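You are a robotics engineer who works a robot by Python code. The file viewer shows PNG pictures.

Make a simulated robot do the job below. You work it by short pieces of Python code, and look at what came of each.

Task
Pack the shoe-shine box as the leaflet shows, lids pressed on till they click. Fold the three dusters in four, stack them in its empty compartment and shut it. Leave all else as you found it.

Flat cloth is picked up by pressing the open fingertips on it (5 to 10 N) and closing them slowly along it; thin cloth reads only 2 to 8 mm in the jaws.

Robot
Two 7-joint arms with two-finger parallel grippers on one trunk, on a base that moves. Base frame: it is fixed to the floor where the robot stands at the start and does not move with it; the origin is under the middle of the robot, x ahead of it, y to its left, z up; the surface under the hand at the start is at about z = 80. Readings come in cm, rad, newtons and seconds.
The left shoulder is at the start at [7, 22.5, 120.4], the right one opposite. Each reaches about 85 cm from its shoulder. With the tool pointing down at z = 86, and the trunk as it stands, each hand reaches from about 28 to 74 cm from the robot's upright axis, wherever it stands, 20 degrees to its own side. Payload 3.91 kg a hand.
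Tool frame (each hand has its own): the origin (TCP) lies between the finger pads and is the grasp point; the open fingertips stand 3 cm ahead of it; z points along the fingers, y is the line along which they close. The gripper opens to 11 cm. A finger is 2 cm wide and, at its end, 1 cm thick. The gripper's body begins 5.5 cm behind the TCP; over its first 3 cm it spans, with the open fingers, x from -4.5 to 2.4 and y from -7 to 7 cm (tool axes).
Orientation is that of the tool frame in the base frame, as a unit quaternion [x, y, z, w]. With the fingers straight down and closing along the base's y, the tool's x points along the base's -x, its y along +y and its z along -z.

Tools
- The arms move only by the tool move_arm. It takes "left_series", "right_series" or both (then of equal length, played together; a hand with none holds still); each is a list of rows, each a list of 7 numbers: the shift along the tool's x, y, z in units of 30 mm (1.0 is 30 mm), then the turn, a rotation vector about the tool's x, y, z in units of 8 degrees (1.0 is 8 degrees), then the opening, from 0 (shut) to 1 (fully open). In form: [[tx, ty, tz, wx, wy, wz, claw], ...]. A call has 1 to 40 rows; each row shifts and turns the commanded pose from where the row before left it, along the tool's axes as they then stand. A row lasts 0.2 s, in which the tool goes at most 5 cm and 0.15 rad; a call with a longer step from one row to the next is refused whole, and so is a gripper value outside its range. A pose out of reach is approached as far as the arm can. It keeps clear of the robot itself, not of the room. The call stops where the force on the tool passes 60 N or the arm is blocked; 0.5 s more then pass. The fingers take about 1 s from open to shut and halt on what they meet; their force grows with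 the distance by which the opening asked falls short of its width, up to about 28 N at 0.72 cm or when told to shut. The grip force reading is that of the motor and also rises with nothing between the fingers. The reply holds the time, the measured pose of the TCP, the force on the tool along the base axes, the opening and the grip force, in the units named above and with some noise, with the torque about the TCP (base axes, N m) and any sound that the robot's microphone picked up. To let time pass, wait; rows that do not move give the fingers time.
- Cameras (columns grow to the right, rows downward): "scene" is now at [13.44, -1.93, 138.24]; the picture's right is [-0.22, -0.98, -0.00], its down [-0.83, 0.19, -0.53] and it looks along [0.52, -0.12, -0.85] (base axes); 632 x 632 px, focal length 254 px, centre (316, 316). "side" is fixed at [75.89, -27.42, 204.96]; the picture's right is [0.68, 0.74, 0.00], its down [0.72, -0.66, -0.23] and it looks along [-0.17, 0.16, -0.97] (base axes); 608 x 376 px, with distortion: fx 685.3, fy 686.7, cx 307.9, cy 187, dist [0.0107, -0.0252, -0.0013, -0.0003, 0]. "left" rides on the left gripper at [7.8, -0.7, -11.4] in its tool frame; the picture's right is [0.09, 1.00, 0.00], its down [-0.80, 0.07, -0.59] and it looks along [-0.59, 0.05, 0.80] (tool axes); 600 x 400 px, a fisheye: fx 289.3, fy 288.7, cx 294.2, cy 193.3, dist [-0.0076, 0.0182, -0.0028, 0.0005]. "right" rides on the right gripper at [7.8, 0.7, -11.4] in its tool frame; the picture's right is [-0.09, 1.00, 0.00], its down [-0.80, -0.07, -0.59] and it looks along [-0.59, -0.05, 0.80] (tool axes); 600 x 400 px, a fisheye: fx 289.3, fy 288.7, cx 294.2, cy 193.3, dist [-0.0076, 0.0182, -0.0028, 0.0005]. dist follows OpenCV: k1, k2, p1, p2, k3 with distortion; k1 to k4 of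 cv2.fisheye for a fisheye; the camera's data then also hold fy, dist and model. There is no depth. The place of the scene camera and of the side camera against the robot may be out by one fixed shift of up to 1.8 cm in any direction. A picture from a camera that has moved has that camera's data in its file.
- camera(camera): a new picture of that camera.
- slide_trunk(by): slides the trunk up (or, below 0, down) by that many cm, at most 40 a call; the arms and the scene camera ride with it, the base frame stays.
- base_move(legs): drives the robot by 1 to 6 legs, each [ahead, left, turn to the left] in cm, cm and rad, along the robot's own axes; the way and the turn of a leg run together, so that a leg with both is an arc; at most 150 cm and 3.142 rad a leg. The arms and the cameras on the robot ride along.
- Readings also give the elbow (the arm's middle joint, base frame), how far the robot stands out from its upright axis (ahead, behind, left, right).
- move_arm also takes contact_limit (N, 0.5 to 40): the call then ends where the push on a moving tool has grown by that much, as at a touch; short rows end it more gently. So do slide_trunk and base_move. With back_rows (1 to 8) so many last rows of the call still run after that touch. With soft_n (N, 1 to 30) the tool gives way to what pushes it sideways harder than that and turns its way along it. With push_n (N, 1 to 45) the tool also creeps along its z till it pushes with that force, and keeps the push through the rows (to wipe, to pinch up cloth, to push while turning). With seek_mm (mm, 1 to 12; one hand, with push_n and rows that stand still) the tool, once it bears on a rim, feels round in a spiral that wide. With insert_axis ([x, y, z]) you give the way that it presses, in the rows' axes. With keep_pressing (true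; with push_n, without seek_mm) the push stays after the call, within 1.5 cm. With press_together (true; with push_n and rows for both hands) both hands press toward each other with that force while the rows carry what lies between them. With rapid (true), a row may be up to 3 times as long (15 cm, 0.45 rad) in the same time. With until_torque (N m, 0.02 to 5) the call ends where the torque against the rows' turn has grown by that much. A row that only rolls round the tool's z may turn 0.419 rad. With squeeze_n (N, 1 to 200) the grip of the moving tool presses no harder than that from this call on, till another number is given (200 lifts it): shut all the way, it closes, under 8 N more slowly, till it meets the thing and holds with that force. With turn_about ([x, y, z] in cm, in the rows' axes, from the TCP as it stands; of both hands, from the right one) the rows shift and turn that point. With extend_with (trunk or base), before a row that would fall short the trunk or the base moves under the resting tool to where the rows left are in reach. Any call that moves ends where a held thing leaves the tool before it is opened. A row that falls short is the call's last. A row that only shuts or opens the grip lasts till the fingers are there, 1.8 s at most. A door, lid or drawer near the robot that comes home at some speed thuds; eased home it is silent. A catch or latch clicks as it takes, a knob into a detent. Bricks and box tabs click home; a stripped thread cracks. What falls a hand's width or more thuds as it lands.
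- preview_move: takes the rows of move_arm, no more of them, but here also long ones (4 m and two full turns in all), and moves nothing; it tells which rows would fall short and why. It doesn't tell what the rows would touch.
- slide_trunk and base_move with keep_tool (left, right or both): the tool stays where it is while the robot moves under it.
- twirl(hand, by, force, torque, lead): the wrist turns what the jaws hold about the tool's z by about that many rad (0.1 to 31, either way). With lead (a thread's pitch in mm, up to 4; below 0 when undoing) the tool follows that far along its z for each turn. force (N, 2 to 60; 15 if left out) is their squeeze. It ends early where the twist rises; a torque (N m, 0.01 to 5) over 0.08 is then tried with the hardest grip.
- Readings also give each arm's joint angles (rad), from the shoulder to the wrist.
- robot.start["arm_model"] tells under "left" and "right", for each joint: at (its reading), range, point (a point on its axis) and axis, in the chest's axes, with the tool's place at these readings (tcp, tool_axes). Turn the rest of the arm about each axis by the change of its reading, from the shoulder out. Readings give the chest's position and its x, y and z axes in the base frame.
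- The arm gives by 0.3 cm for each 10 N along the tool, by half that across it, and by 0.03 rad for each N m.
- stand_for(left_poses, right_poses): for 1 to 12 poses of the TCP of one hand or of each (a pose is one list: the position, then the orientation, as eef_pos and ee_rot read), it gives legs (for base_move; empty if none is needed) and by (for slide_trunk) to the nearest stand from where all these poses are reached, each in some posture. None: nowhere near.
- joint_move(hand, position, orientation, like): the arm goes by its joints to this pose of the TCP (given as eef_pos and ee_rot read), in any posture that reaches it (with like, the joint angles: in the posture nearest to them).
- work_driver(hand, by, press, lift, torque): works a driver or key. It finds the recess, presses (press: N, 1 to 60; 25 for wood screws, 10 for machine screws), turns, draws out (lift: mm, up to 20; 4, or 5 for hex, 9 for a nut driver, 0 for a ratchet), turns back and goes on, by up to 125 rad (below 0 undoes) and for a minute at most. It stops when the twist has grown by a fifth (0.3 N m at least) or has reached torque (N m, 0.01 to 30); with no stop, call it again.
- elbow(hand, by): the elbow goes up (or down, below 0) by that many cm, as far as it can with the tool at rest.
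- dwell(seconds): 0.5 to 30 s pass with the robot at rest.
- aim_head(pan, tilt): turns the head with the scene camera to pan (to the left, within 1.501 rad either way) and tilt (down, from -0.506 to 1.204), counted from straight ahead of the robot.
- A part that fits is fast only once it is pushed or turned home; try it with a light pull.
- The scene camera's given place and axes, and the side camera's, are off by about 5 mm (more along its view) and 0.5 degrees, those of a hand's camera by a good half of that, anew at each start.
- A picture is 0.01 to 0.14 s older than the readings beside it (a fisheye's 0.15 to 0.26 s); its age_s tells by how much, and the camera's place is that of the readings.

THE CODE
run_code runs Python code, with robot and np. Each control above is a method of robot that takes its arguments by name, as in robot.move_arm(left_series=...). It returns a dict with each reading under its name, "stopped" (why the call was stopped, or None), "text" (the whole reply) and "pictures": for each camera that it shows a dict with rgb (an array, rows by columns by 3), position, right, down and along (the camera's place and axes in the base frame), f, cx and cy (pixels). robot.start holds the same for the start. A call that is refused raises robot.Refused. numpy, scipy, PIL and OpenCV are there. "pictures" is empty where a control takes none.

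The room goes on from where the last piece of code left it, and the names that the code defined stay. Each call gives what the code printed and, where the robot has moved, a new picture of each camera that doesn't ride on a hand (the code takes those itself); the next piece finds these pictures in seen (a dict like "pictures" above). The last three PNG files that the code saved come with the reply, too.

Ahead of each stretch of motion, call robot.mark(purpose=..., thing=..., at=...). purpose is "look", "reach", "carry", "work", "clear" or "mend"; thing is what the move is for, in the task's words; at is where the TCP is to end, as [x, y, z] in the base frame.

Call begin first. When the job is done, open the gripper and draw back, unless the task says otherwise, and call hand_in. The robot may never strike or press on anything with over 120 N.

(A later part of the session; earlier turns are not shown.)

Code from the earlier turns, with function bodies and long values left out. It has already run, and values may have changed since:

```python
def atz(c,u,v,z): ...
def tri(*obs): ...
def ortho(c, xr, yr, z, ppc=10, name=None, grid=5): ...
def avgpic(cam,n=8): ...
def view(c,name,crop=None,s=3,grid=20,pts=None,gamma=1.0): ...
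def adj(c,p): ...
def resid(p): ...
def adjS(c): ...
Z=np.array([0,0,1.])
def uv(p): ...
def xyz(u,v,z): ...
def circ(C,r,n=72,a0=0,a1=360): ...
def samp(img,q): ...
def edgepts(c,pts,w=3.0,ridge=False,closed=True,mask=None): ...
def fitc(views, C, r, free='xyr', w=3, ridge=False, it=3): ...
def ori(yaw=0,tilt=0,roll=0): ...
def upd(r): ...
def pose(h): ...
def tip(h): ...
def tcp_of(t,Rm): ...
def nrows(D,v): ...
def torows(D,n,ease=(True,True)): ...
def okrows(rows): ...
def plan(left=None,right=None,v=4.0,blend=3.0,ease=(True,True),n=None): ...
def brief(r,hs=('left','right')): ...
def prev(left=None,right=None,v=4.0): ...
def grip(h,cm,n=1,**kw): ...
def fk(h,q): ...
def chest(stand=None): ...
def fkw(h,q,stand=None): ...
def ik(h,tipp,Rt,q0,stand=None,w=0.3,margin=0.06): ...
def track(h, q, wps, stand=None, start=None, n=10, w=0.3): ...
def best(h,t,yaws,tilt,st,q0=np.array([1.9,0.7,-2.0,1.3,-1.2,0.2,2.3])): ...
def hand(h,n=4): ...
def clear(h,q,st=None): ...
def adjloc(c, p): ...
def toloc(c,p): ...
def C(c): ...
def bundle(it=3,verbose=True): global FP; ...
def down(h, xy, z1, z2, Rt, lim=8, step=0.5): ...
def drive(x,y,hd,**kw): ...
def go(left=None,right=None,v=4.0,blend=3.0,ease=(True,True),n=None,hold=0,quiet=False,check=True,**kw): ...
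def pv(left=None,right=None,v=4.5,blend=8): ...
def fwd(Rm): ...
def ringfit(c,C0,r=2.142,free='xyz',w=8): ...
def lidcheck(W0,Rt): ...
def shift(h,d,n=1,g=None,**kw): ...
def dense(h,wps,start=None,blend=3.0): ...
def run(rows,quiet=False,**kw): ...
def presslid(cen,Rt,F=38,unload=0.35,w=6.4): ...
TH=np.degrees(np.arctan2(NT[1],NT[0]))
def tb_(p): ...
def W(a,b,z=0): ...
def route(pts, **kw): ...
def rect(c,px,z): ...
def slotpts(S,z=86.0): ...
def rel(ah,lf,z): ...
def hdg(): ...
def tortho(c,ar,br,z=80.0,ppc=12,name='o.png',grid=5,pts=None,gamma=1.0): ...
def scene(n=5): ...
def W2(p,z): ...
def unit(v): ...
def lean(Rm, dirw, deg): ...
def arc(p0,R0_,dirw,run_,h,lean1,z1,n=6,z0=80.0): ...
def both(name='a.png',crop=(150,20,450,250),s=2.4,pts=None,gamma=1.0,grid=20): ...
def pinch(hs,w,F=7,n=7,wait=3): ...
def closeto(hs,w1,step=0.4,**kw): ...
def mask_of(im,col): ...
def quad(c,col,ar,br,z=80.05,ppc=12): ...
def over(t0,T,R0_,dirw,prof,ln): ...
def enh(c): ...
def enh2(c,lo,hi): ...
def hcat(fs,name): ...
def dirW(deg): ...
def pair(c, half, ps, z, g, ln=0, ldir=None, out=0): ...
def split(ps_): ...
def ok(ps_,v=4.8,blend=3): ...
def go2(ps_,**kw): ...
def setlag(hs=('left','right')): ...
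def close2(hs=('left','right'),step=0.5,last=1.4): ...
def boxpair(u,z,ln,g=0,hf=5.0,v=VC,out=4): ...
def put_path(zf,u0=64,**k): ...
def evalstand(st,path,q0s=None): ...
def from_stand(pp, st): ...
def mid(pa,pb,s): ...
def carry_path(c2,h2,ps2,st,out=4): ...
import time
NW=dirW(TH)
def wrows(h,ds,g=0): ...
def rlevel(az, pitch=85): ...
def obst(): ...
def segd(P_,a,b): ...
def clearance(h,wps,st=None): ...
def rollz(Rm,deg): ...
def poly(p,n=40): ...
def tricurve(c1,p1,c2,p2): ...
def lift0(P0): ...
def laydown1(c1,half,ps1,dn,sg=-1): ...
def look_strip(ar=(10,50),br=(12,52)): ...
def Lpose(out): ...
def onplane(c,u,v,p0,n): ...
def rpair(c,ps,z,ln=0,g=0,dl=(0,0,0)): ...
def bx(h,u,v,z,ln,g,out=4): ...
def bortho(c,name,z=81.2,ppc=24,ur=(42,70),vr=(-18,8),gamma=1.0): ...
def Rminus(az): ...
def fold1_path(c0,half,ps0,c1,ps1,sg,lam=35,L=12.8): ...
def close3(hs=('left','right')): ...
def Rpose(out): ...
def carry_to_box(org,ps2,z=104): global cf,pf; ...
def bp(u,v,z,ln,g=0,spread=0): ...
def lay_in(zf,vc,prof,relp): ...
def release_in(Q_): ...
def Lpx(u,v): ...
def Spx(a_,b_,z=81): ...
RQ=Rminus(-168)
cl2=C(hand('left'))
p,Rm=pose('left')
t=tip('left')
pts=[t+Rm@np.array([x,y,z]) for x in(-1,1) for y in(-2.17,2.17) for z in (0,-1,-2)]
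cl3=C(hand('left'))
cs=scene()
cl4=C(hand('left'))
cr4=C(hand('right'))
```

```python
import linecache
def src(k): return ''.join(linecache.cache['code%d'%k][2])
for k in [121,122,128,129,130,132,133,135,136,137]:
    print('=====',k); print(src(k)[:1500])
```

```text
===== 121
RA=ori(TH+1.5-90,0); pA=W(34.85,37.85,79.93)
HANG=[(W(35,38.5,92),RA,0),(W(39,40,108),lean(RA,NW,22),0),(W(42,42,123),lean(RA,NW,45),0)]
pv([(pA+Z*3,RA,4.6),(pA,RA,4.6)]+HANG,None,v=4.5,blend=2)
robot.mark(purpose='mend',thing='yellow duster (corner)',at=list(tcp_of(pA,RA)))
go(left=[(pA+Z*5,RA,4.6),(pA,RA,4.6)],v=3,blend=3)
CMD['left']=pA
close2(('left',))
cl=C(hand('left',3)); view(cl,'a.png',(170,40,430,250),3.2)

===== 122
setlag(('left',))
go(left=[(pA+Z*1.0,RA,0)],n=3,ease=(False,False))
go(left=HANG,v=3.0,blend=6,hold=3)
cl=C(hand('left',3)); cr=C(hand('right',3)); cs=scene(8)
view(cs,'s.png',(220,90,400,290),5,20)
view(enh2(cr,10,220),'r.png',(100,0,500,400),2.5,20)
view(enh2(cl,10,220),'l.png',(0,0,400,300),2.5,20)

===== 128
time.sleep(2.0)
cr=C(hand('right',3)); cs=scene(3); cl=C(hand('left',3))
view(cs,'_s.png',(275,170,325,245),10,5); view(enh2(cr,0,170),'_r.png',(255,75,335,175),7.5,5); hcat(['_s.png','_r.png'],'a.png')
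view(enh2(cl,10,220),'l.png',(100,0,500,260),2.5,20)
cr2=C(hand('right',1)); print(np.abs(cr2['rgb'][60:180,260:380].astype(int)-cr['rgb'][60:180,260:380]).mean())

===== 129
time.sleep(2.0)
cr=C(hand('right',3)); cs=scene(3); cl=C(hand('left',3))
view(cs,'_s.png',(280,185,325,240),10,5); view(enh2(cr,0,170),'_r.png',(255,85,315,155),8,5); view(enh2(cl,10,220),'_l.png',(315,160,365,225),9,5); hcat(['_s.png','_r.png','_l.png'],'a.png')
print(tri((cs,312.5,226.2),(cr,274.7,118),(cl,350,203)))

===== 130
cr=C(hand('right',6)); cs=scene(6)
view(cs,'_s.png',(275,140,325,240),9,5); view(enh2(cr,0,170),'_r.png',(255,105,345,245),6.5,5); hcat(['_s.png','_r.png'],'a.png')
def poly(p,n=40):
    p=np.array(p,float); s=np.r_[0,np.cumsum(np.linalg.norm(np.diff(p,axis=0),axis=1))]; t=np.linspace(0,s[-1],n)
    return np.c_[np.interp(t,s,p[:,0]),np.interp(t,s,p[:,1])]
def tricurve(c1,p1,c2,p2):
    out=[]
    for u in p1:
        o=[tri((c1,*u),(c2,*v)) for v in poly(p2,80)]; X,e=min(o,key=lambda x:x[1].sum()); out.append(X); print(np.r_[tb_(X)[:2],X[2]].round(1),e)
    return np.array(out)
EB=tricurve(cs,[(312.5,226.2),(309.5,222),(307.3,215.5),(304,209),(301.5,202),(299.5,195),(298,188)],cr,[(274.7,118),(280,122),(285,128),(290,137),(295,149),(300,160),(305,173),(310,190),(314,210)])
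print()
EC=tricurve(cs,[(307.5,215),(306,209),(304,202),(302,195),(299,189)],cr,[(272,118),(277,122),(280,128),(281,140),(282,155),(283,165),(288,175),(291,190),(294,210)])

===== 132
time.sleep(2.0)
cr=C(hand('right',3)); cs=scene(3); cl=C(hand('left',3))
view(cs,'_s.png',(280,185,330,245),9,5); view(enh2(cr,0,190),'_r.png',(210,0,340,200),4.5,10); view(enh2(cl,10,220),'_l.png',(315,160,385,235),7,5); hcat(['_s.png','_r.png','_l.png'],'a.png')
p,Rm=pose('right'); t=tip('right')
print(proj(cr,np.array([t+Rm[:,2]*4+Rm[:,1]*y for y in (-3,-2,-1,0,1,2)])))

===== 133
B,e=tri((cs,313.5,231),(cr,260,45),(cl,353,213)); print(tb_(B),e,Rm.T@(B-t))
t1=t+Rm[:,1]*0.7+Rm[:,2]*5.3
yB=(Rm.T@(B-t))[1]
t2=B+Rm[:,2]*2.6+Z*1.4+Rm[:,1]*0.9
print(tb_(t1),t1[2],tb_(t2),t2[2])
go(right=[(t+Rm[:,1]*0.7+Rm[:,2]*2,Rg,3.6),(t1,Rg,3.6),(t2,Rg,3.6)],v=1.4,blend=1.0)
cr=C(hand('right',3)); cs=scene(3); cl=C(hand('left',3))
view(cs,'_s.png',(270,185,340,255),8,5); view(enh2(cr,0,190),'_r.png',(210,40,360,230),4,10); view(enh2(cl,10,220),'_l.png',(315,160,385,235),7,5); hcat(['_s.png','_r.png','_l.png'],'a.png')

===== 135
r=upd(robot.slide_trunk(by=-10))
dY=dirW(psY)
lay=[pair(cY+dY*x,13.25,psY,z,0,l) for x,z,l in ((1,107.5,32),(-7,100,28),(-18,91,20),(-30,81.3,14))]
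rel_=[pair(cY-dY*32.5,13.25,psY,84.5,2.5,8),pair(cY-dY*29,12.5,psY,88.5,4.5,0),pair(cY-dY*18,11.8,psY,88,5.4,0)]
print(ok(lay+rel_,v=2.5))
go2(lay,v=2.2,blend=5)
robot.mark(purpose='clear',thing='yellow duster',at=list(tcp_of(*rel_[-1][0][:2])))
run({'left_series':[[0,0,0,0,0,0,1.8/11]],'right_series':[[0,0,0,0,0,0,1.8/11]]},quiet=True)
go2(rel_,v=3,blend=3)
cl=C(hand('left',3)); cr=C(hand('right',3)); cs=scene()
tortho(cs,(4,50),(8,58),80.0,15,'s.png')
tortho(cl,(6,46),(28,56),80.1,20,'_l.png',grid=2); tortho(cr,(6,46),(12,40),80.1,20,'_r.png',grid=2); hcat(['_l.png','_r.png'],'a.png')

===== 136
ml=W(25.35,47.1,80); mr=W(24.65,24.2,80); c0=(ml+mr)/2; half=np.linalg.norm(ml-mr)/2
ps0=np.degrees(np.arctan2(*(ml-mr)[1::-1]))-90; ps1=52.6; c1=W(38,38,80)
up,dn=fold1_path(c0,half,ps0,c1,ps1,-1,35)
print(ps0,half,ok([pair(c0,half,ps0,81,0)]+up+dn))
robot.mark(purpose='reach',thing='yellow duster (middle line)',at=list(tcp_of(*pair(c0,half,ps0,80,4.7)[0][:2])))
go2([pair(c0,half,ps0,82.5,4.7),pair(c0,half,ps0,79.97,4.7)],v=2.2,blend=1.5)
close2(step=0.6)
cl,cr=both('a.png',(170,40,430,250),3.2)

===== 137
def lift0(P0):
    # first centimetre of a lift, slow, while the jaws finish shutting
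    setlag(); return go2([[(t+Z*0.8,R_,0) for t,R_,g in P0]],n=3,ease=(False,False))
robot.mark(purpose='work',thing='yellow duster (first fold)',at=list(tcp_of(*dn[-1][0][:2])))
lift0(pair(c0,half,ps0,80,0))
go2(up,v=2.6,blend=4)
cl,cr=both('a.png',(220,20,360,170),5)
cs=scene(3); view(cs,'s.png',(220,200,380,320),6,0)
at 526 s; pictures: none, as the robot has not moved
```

```python
RA=Rminus(-88.5); Rl0=lean(RA,NW,45)
robot.mark(purpose='work',thing='blue duster (hang it by its corner)',at=[float(x) for x in tcp_of(W(42,58,133),Rl0)])
r=upd(robot.slide_trunk(by=10)); brief(r)
Lp=[(W(42.5,72,117),lean(Rminus(-110),NW,20),0),(W(42,58,133),Rl0,0)]
Rp=[(W(34,36,110),lean(ori(TH+70,0),dirW(TH+50),40),4.0),(W(31,39,107),rlevel(TH+52,80),3.8)]
pv(Lp,Rp,v=3,blend=5); clearance('right',Rp)
```

```text
left tip [ 38.81  90.52 107.47] z [ 0.  0. -1.] F [0.1, -1.0, 2.1] M [0.17, 0.16, -0.13] w 0.24 g 28.0 elb [9.0, 89.5, 140.5]
right tip [ 41.37  45.91 110.66] z [ 0.14  0.11 -0.98] F [-1.4, 2.0, 1.9] M [-0.25, -0.26, -0.28] w 4.1 g 0.0 elb [22.4, 17.5, 144.1]
t 528.2 stopped None []
18 every row is in reach
err 0.0 leaflet 28 lid 35 box 31 elbow [  2.   1. 136.] wristz 133 camz 116 q [ 1.9  1.1 -2.   2.  -0.7  0.1  1.3]
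err 0.0 leaflet 19 lid 36 box 25 elbow [ -3.  -1. 129.] wristz 113 camz 102 q [ 1.4  1.3 -2.1  2.1  0.4  0.1  1.2]
at 528 s; pictures: scene, side
```

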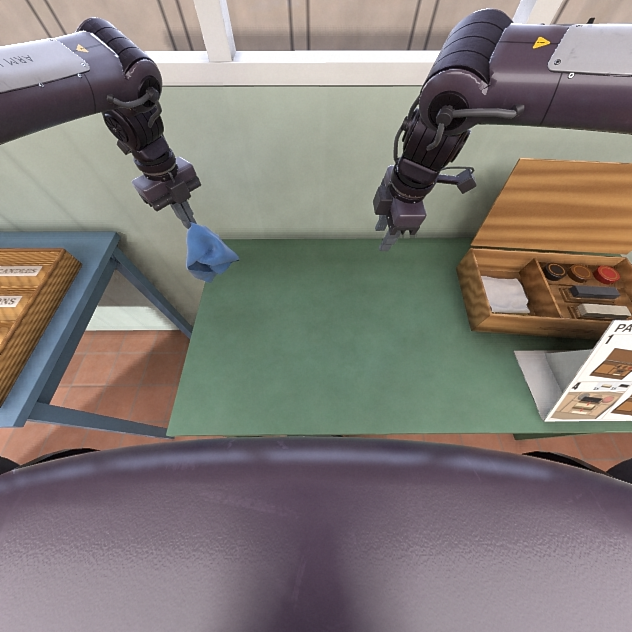

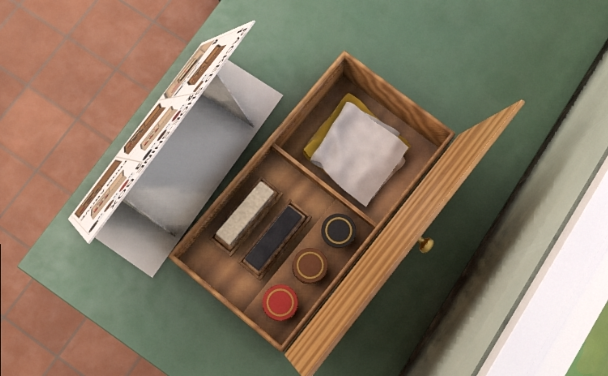

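```python
go(left=Lp,right=Rp,v=3.2,blend=5)
cl=C(hand('left',3)); cr=C(hand('right',3)); cs=scene(4)
view(cs,'s.png',(200,70,380,290),4.5,10)
view(enh2(cr,10,220),'r.png',(130,0,470,300),3.2,20)
```

```text
left tip [ 42.82  69.98 133.1 ] z [ 0.68  0.16 -0.71] F [-0.9, -1.4, 1.6] M [0.17, 0.25, 0.27] w 0.24 g 27.6 elb [2.7, 86.2, 152.5]
right tip [ 36.45  48.83 107.01] z [ 0.41  0.9  -0.18] F [0.8, 3.2, 2.2] M [-0.42, -0.27, 0.05] w 3.81 g 0.0 elb [12.4, 1.8, 128.8]
t 533.5 stopped None ["left joints allow a turn about the tool's z of: [4.538, -1.745]", "right joints allow a turn about the tool's z of: [1.92, -4.189]"]
at 534 s; pictures: scene, side, s.png, r.png
```

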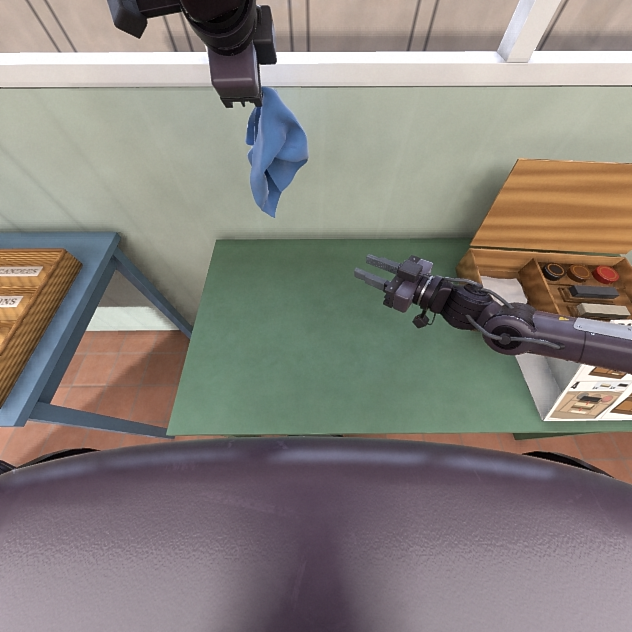

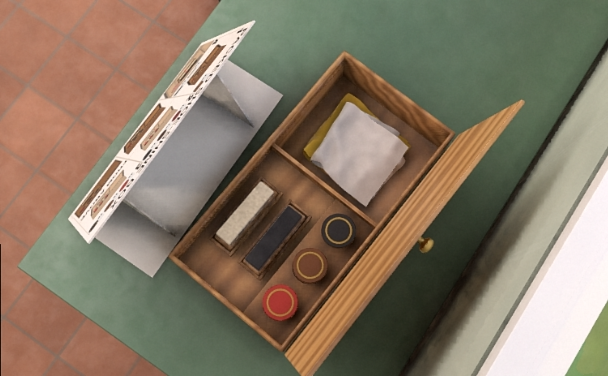

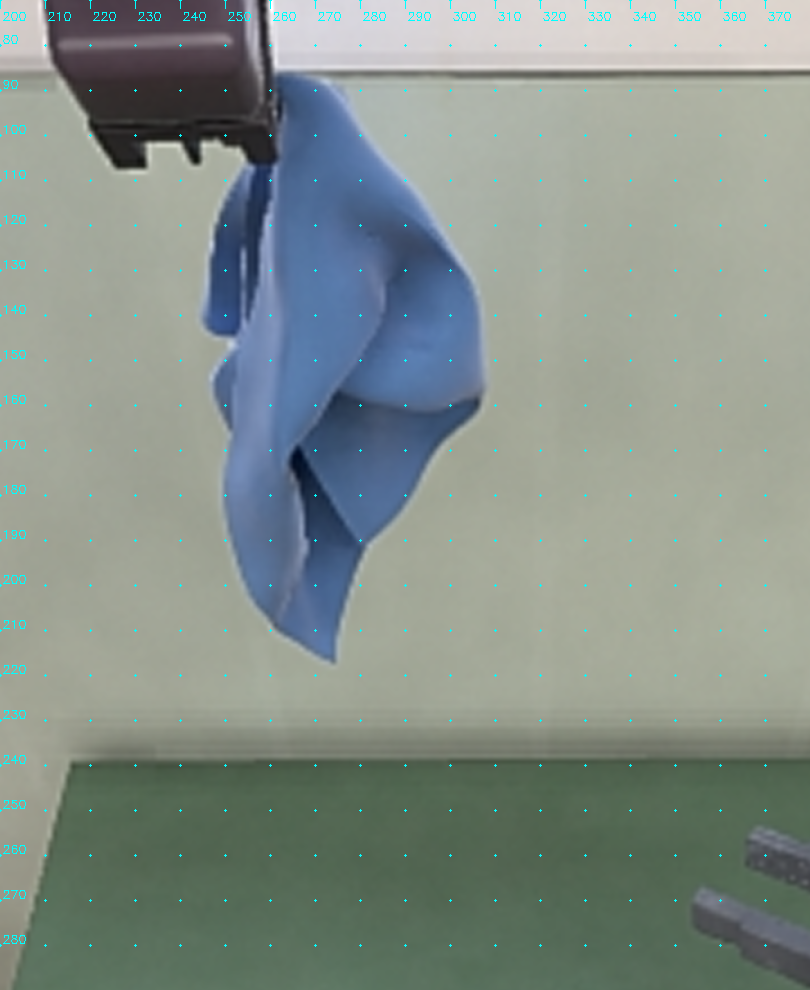

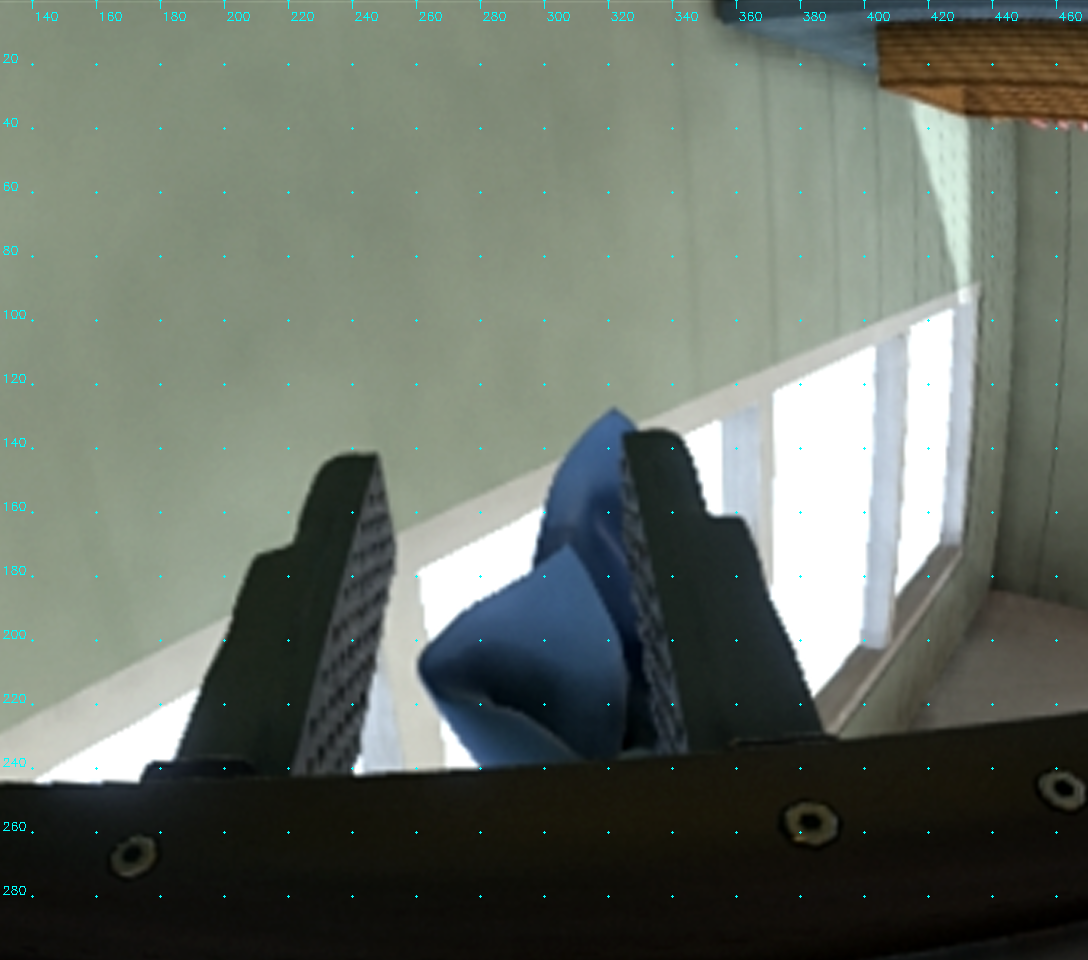

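```python
time.sleep(2.0)
cl=C(hand('left',4)); cr=C(hand('right',4)); cs=scene(6)
view(enh2(cs,20,220),'s.png',(230,80,330,230),7,10)
view(enh2(cr,0,170),'r.png',(245,110,355,250),7,10)
view(enh2(cl,10,220),'l.png',(60,0,420,260),3.2,20)
```

```text
at 534 s; pictures: s.png, r.png, l.png
```

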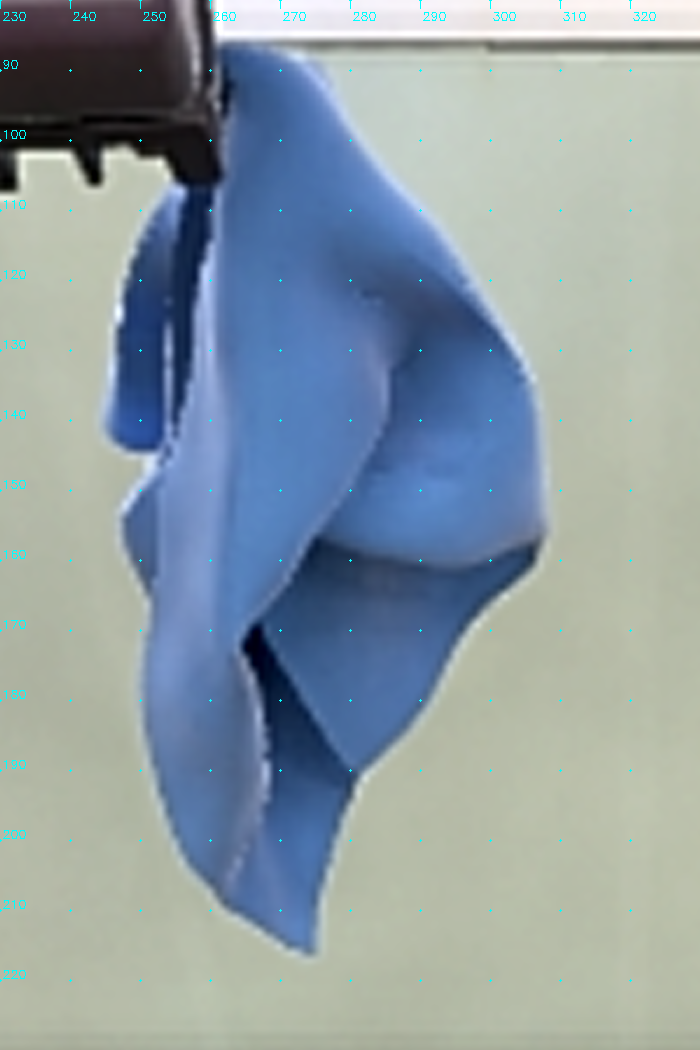

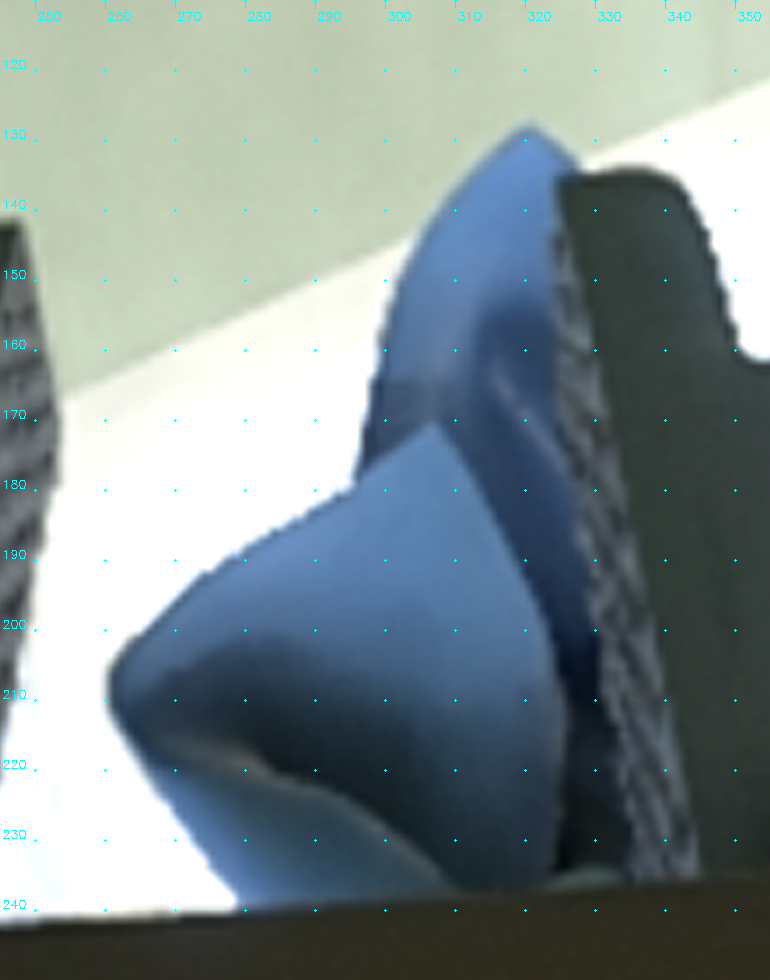

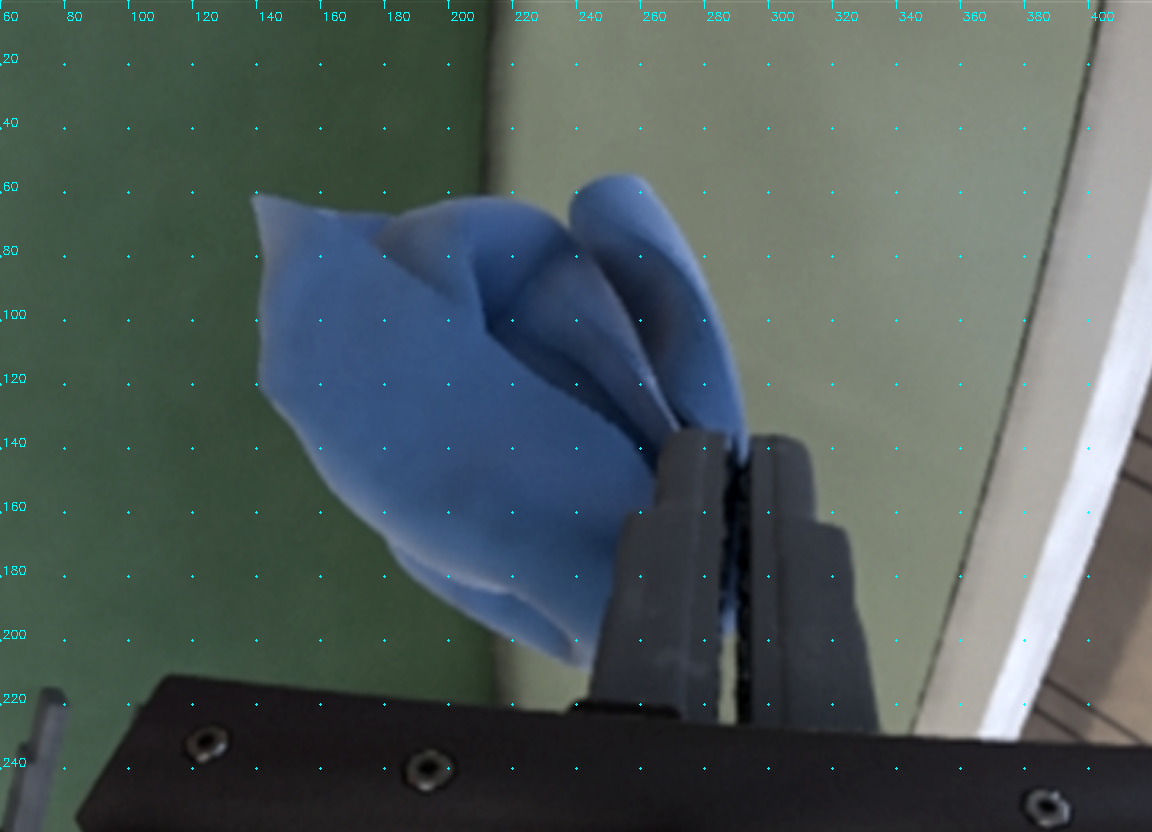

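```python
S=[Z*-7,Z*10,Z*-14,Z*14,Z*-14,Z*14,Z*-14,Z*11,Z*0,Z*0,Z*0]
rows=wrows('left',S); print(robot.preview_move(left_series=rows)['text'][:200])
robot.mark(purpose='work',thing='blue duster (shake it open)',at=[float(x) for x in pose('left')[0]])
run({'left_series':rows},rapid=True)
time.sleep(2.0)
cl=C(hand('left',4)); cr=C(hand('right',4)); cs=scene(6)
view(enh2(cs,20,220),'s.png',(215,70,335,260),5.5,10)
view(enh2(cr,0,170),'r.png',(225,40,385,250),5,10)
view(enh2(cl,10,220),'l.png',(60,0,420,260),3.2,20)
```

```text
every row is in reach
left tip [ 42.87  69.94 133.05] z [ 0.69  0.17 -0.71] F [-1.0, -0.3, 1.5] M [-0.11, 0.03, -0.07] w 0.24 g 27.8 elb [2.8, 86.1, 152.6]
t 537.4 stopped None ["left joints allow a turn about the tool's z of: [4.538, -1.745]"]
at 539 s; pictures: scene, side, s.png, r.png, l.png
```

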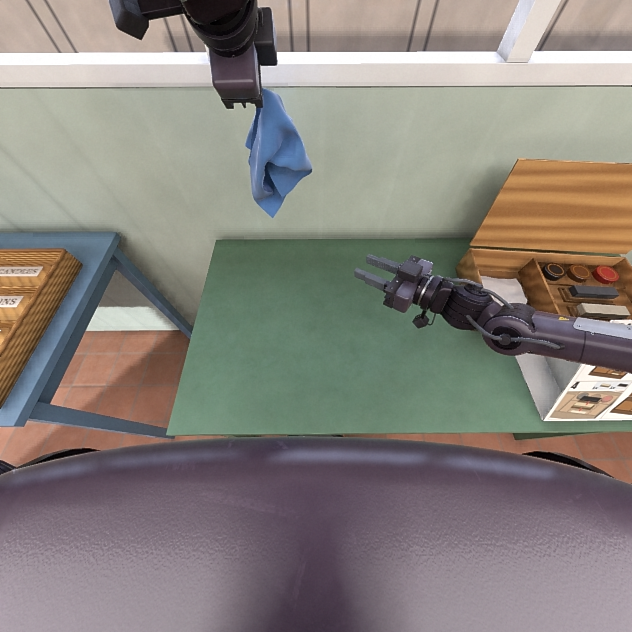

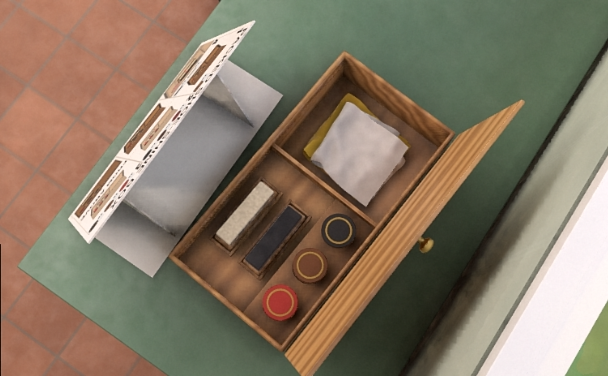

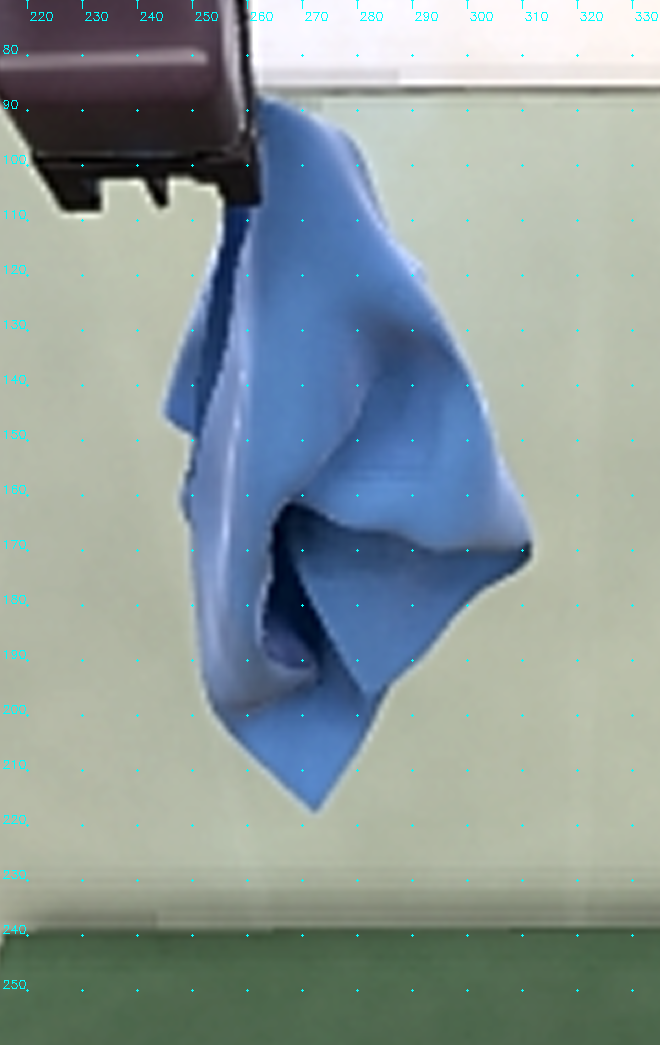

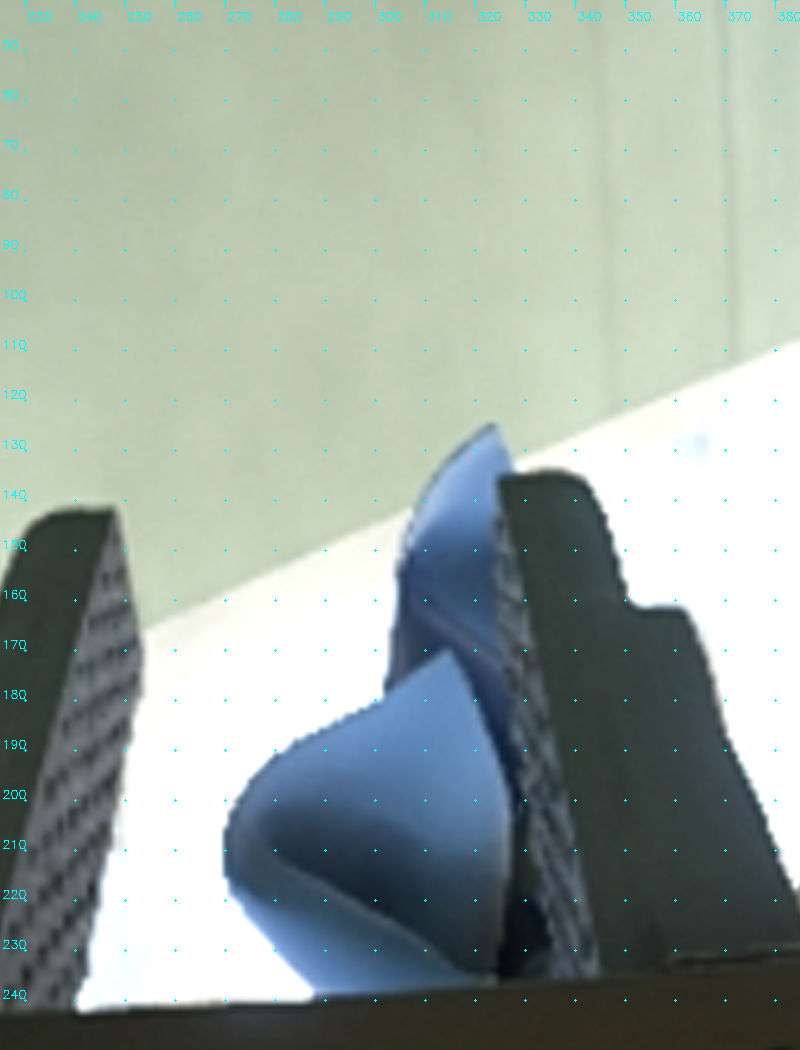

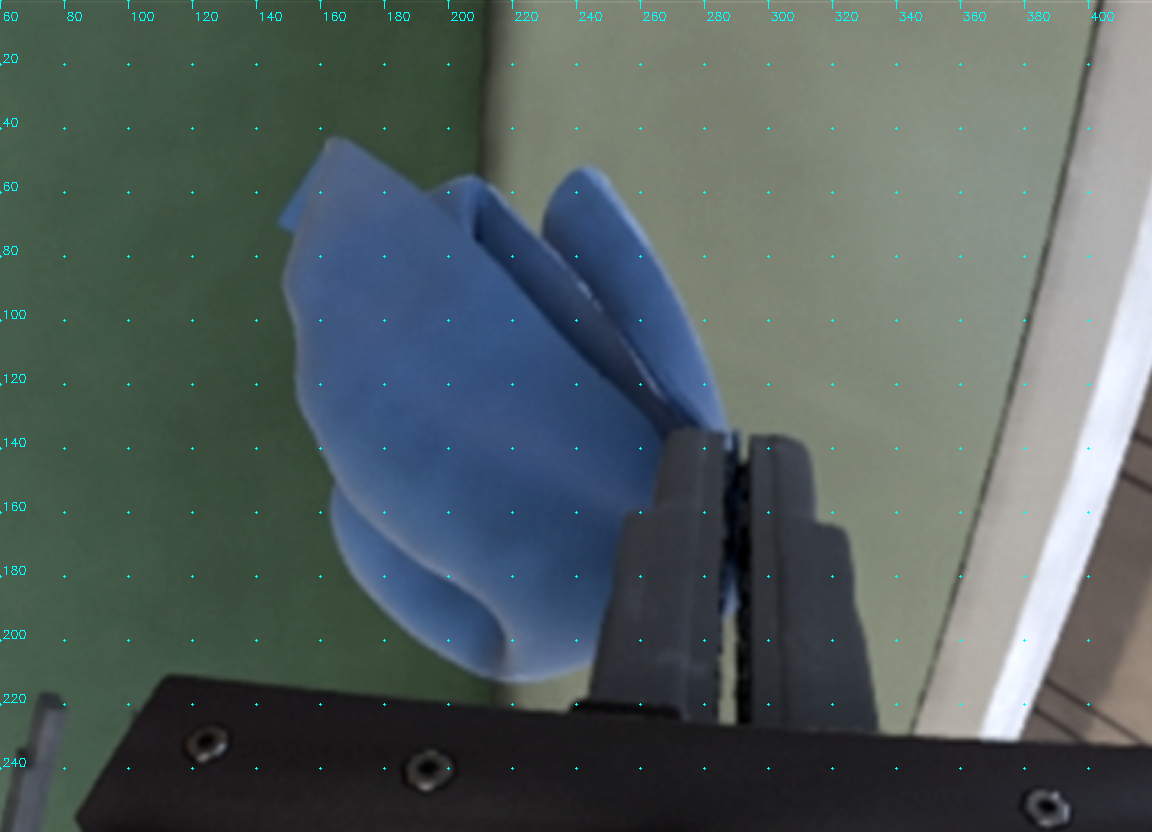

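```python
tl=tip('left')
pts={}
for nm,o in (('A',((cs,282,196),(cr,315,170))),('B',((cs,272,217.3),(cr,323.5,125))),('B3',((cs,272,217.3),(cr,323.5,125),(cl,146.5,69))),('K',((cs,311.5,171),(cr,270,208))),('lobeL',((cs,245,145),(cl,243,52))),('T?',((cs,254,199),(cl,163,43))),('M',((cs,248,160),(cl,208,55)))):
    X,e=tri(*o); pts[nm]=X; print(nm,tb_(X),e,'dist from grasp %.1f'%np.linalg.norm(X-tl))
print(tb_(tl))
P_=list(pts.values())
view(enh2(cs,20,200),'s.png',(235,80,325,230),8,10,gamma=0.8)
view(enh2(cl,10,180),'l.png',(130,30,310,230),6,10,pts=P_,gamma=0.8)
```

```text
A [ 41.79  56.18 116.22] [0. 0.] dist from grasp 16.9
B [ 41.99  59.08 110.85] [0.07 0.07] dist from grasp 22.2
B3 [ 41.74  58.79 110.9 ] [0.29 0.15 0.26] dist from grasp 22.2
K [ 44.65  50.   119.7 ] [0.05 0.05] dist from grasp 15.8
lobeL [ 44.57  62.02 124.84] [0.16 0.16] dist from grasp 9.5
T? [ 41.83  62.01 115.64] [0.16 0.16] dist from grasp 17.9
M [ 42.6   61.66 123.16] [0.09 0.09] dist from grasp 10.6
[ 42.11  58.01 133.05]
at 539 s; pictures: s.png, l.png
```

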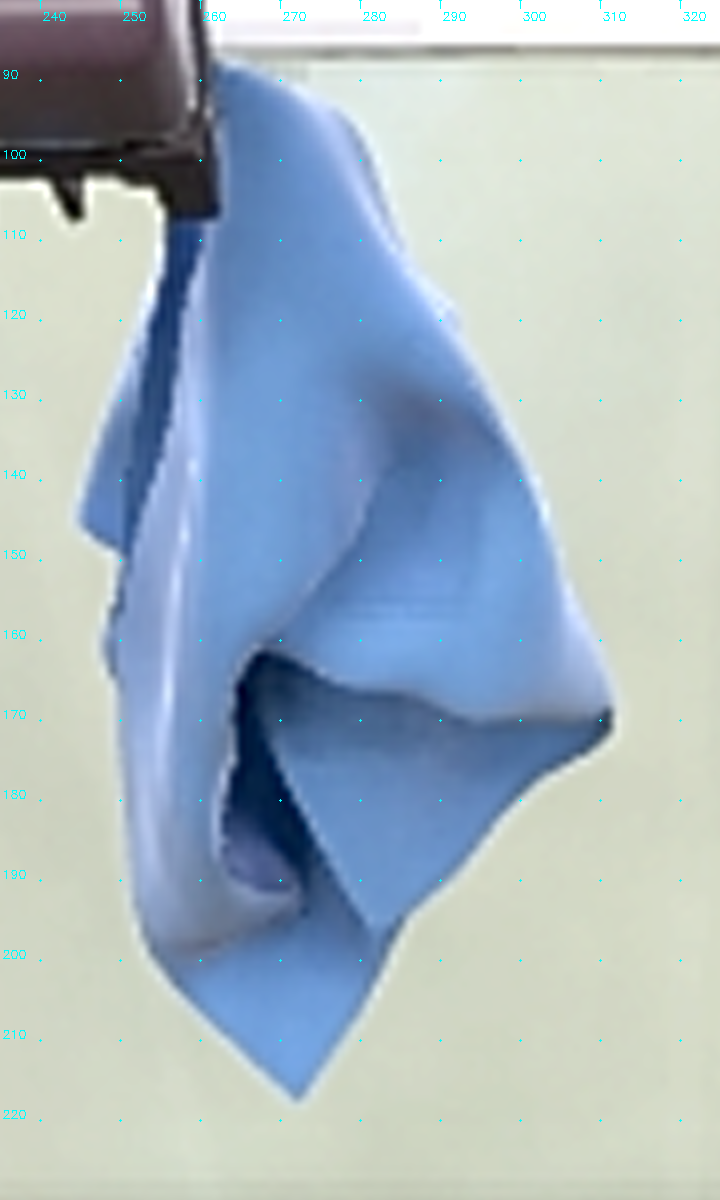

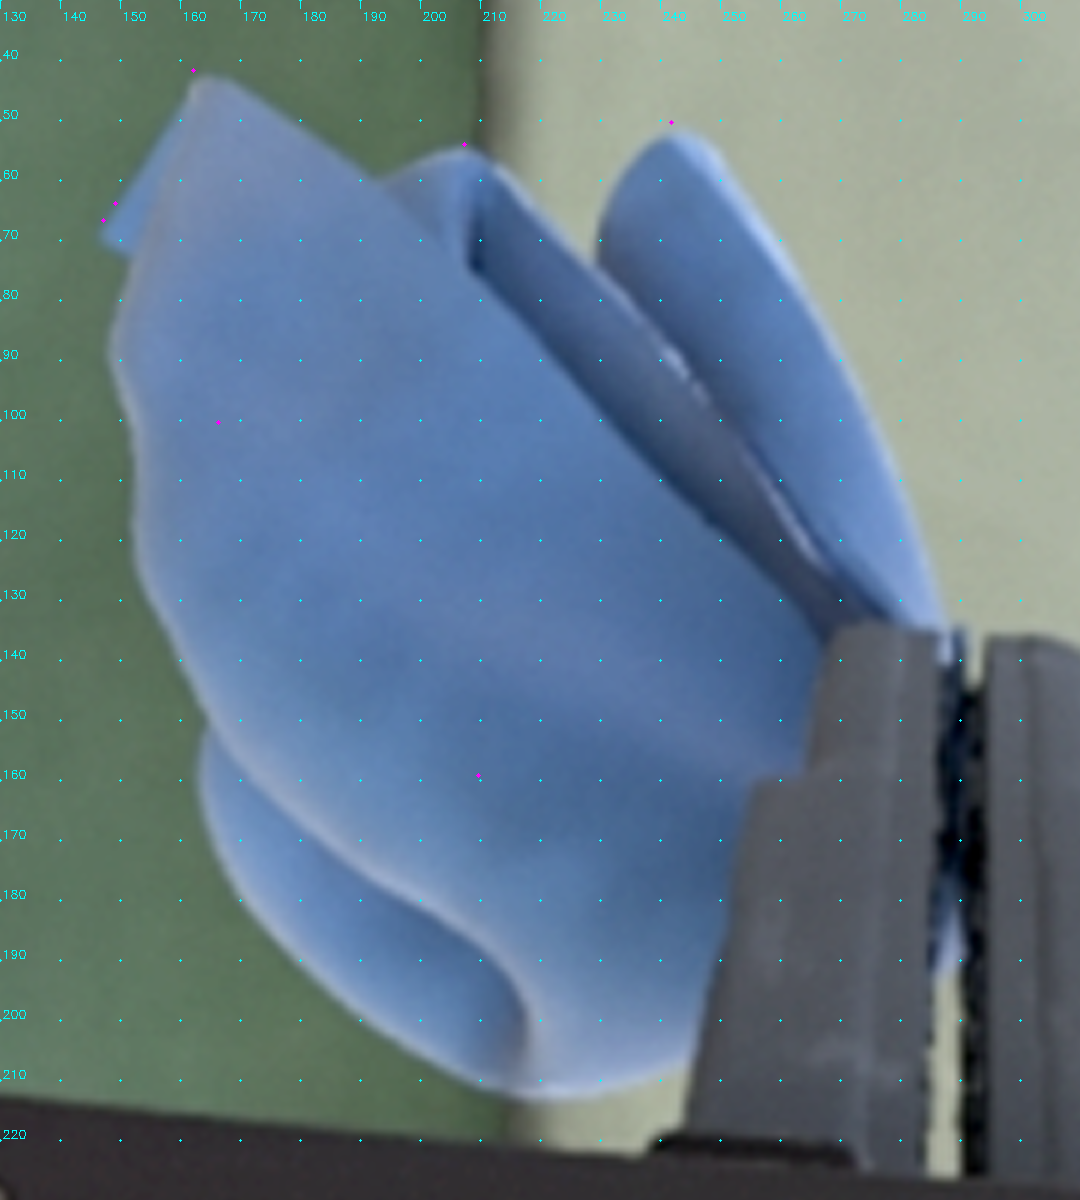

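```python
EB=tricurve(cs,[(272,217.3),(275,212.5),(278,208),(283,199)],cr,[(323.5,125),(315,131),(308,141),(305,152),(303,175)])
print()
EC=tricurve(cs,[(268,213.5),(262,208),(257,203)],cl,[(146.5,69),(153,58),(161,45)])
B=pts['B']
Rg=rlevel(TH+85,85)
tg=W(42.0,61.0,112.2)
Rp=[(W(36.5,46,110),rlevel(TH+70,83),3.8),(W(41.0,53,112),Rg,3.8)]
pv(None,Rp+[(tg,Rg,3.8)],v=2.5,blend=3); clearance('right',Rp+[(tg,Rg,0)])
```

```text
[ 42.   59.1 110.8] [0.07 0.07]
[ 42.7  58.4 111.5] [0.01 0.01]
[ 43.2  57.6 112.3] [0.02 0.02]
[ 43.4  56.3 114.4] [0.01 0.01]

[ 42.4  60.  111.5] [0. 0.]
[ 42.7  61.1 112.7] [0. 0.]
[ 42.   61.6 114.5] [0.14 0.14]
13 every row is in reach
err 0.0 leaflet 20 lid 33 box 25 elbow [  6.   4. 129.] wristz 114 camz 104 q [ 1.4  0.9 -2.   1.7  0.3  0.5  1.3]
err 0.0 leaflet 22 lid 30 box 30 elbow [ 12.  11. 127.] wristz 115 camz 105 q [ 1.4  0.6 -1.9  1.3  0.3  0.8  1.4]
err 0.0 leaflet 25 lid 35 box 33 elbow [ 15.  17. 126.] wristz 115 camz 106 q [ 1.4  0.4 -1.9  1.2  0.3  0.7  1.5]
at 539 s; pictures: scene, side
```

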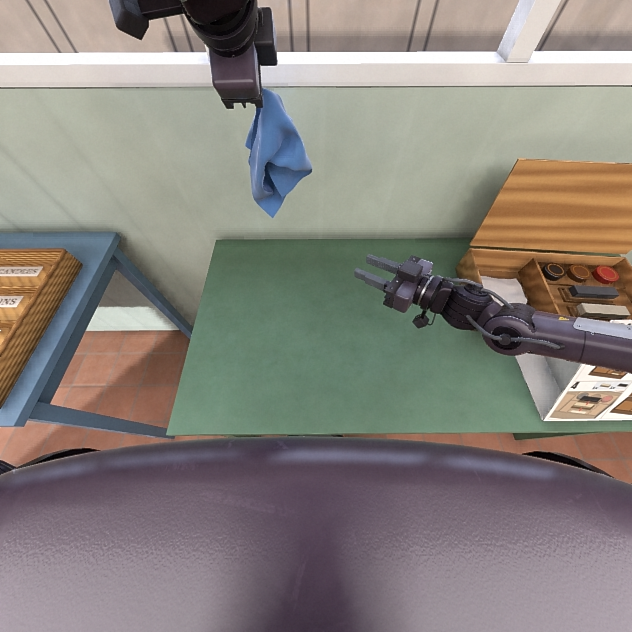

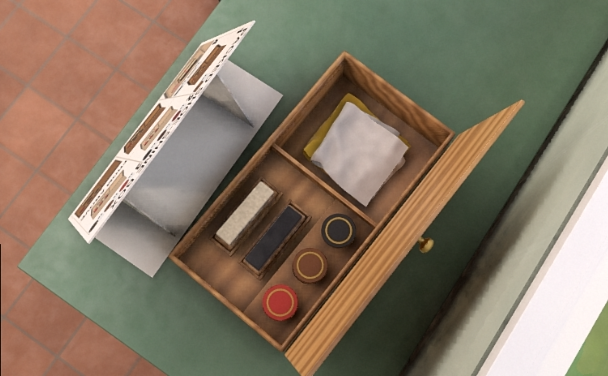

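```python
tg=W(42.6,61.2,112.2)
robot.mark(purpose='reach',thing='blue duster (second corner)',at=[float(x) for x in tcp_of(tg,Rg)])
go(right=[(W(37.5,46,110.3),rlevel(TH+70,83),3.8),(W(42.0,54.5,112.6),Rg,3.8)],v=2.8,blend=3)
cr=C(hand('right',4)); cs=scene(4); cl=C(hand('left',3))
view(enh2(cs,20,220),'_s.png',(240,160,330,250),7,10); view(enh2(cr,0,190),'_r.png',(220,40,370,230),4,10); hcat(['_s.png','_r.png'],'a.png')
```

```text
right tip [ 43.67  66.43 112.59] z [-0.14  0.99 -0.09] F [0.1, 2.5, 0.9] M [0.0, -0.35, 0.09] w 3.81 g 0.1 elb [25.0, 18.5, 127.1]
t 541.8 stopped None ["right joints allow a turn about the tool's z of: [2.793, -5.061]"]
at 542 s; pictures: scene, side, a.png
```

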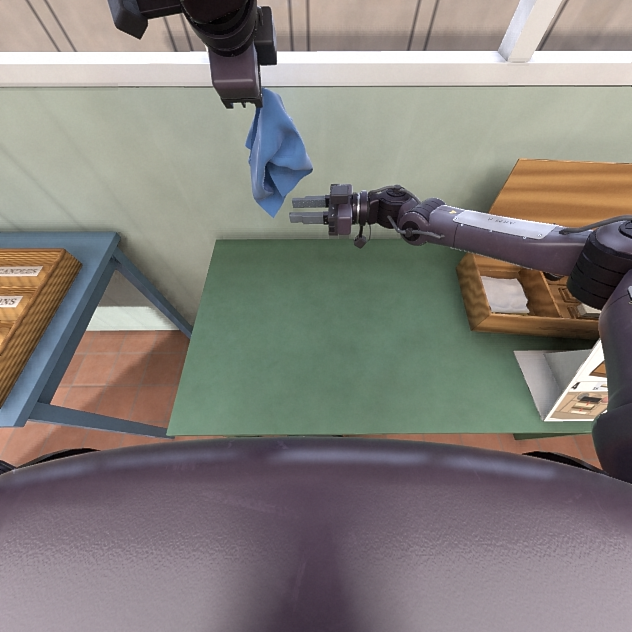

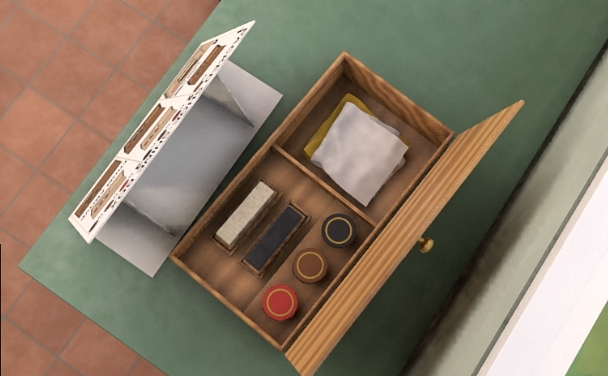

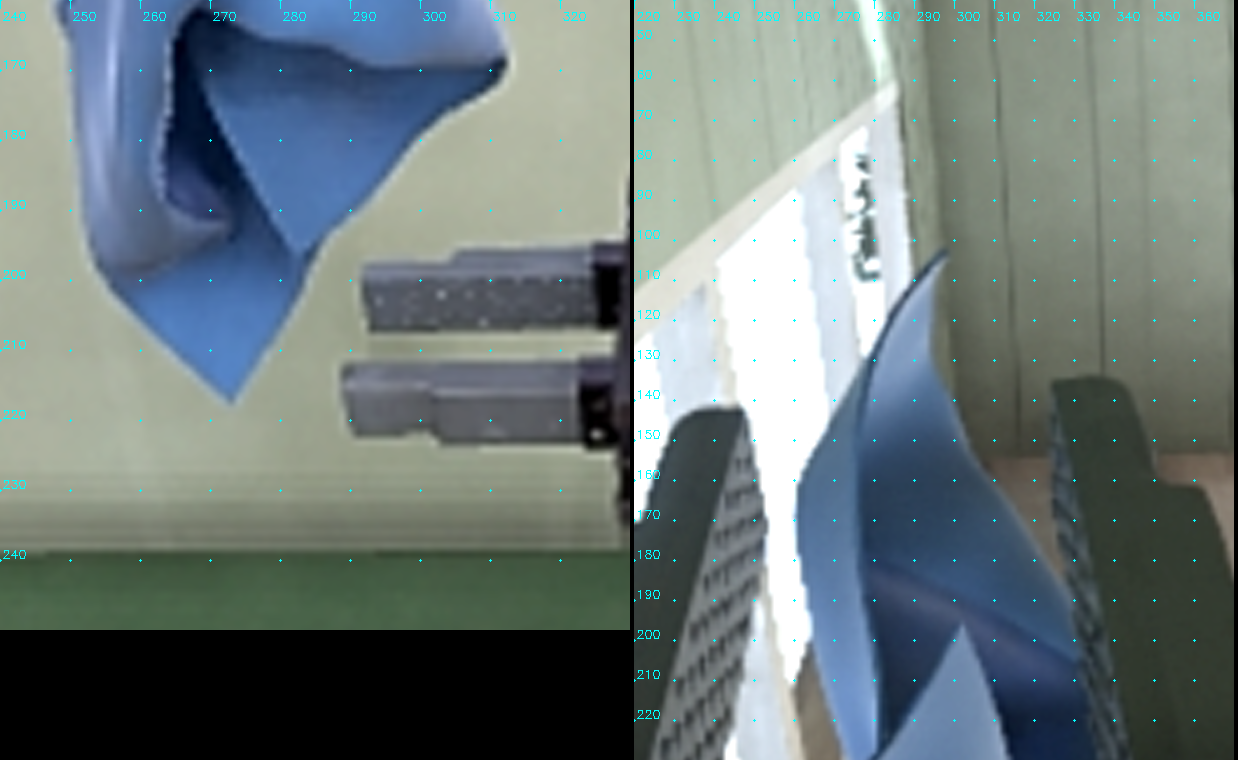

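```python
B,e=tri((cs,273,217.7),(cr,298,102)); print(tb_(B),e)
p,Rm=pose('right'); t=tip('right'); print(Rm.T@(B-t))
tg=B+Rm[:,2]*2.0+Z*1.55+NW*0.45
print(tb_(tg))
go(right=[(tg,Rg,3.8)],v=1.8)
cr=C(hand('right',3)); cs=scene(3)
view(enh2(cs,20,220),'_s.png',(240,160,330,250),7,10); view(enh2(cr,0,190),'_r.png',(220,60,370,230),4,10); hcat(['_s.png','_r.png'],'a.png')
```

```text
[ 41.77  58.93 110.85] [0. 0.]
[1.34 0.71 4.61]
[ 42.4   60.91 112.23]
right tip [ 42.46  72.89 112.31] z [-0.15  0.98 -0.09] F [1.4, 1.6, 0.8] M [-0.3, -0.45, 0.23] w 3.81 g 0.1 elb [25.9, 23.3, 126.5]
t 543.4 stopped None ["right joints allow a turn about the tool's z of: [2.967, -5.061]"]
at 543 s; pictures: scene, side, a.png
```

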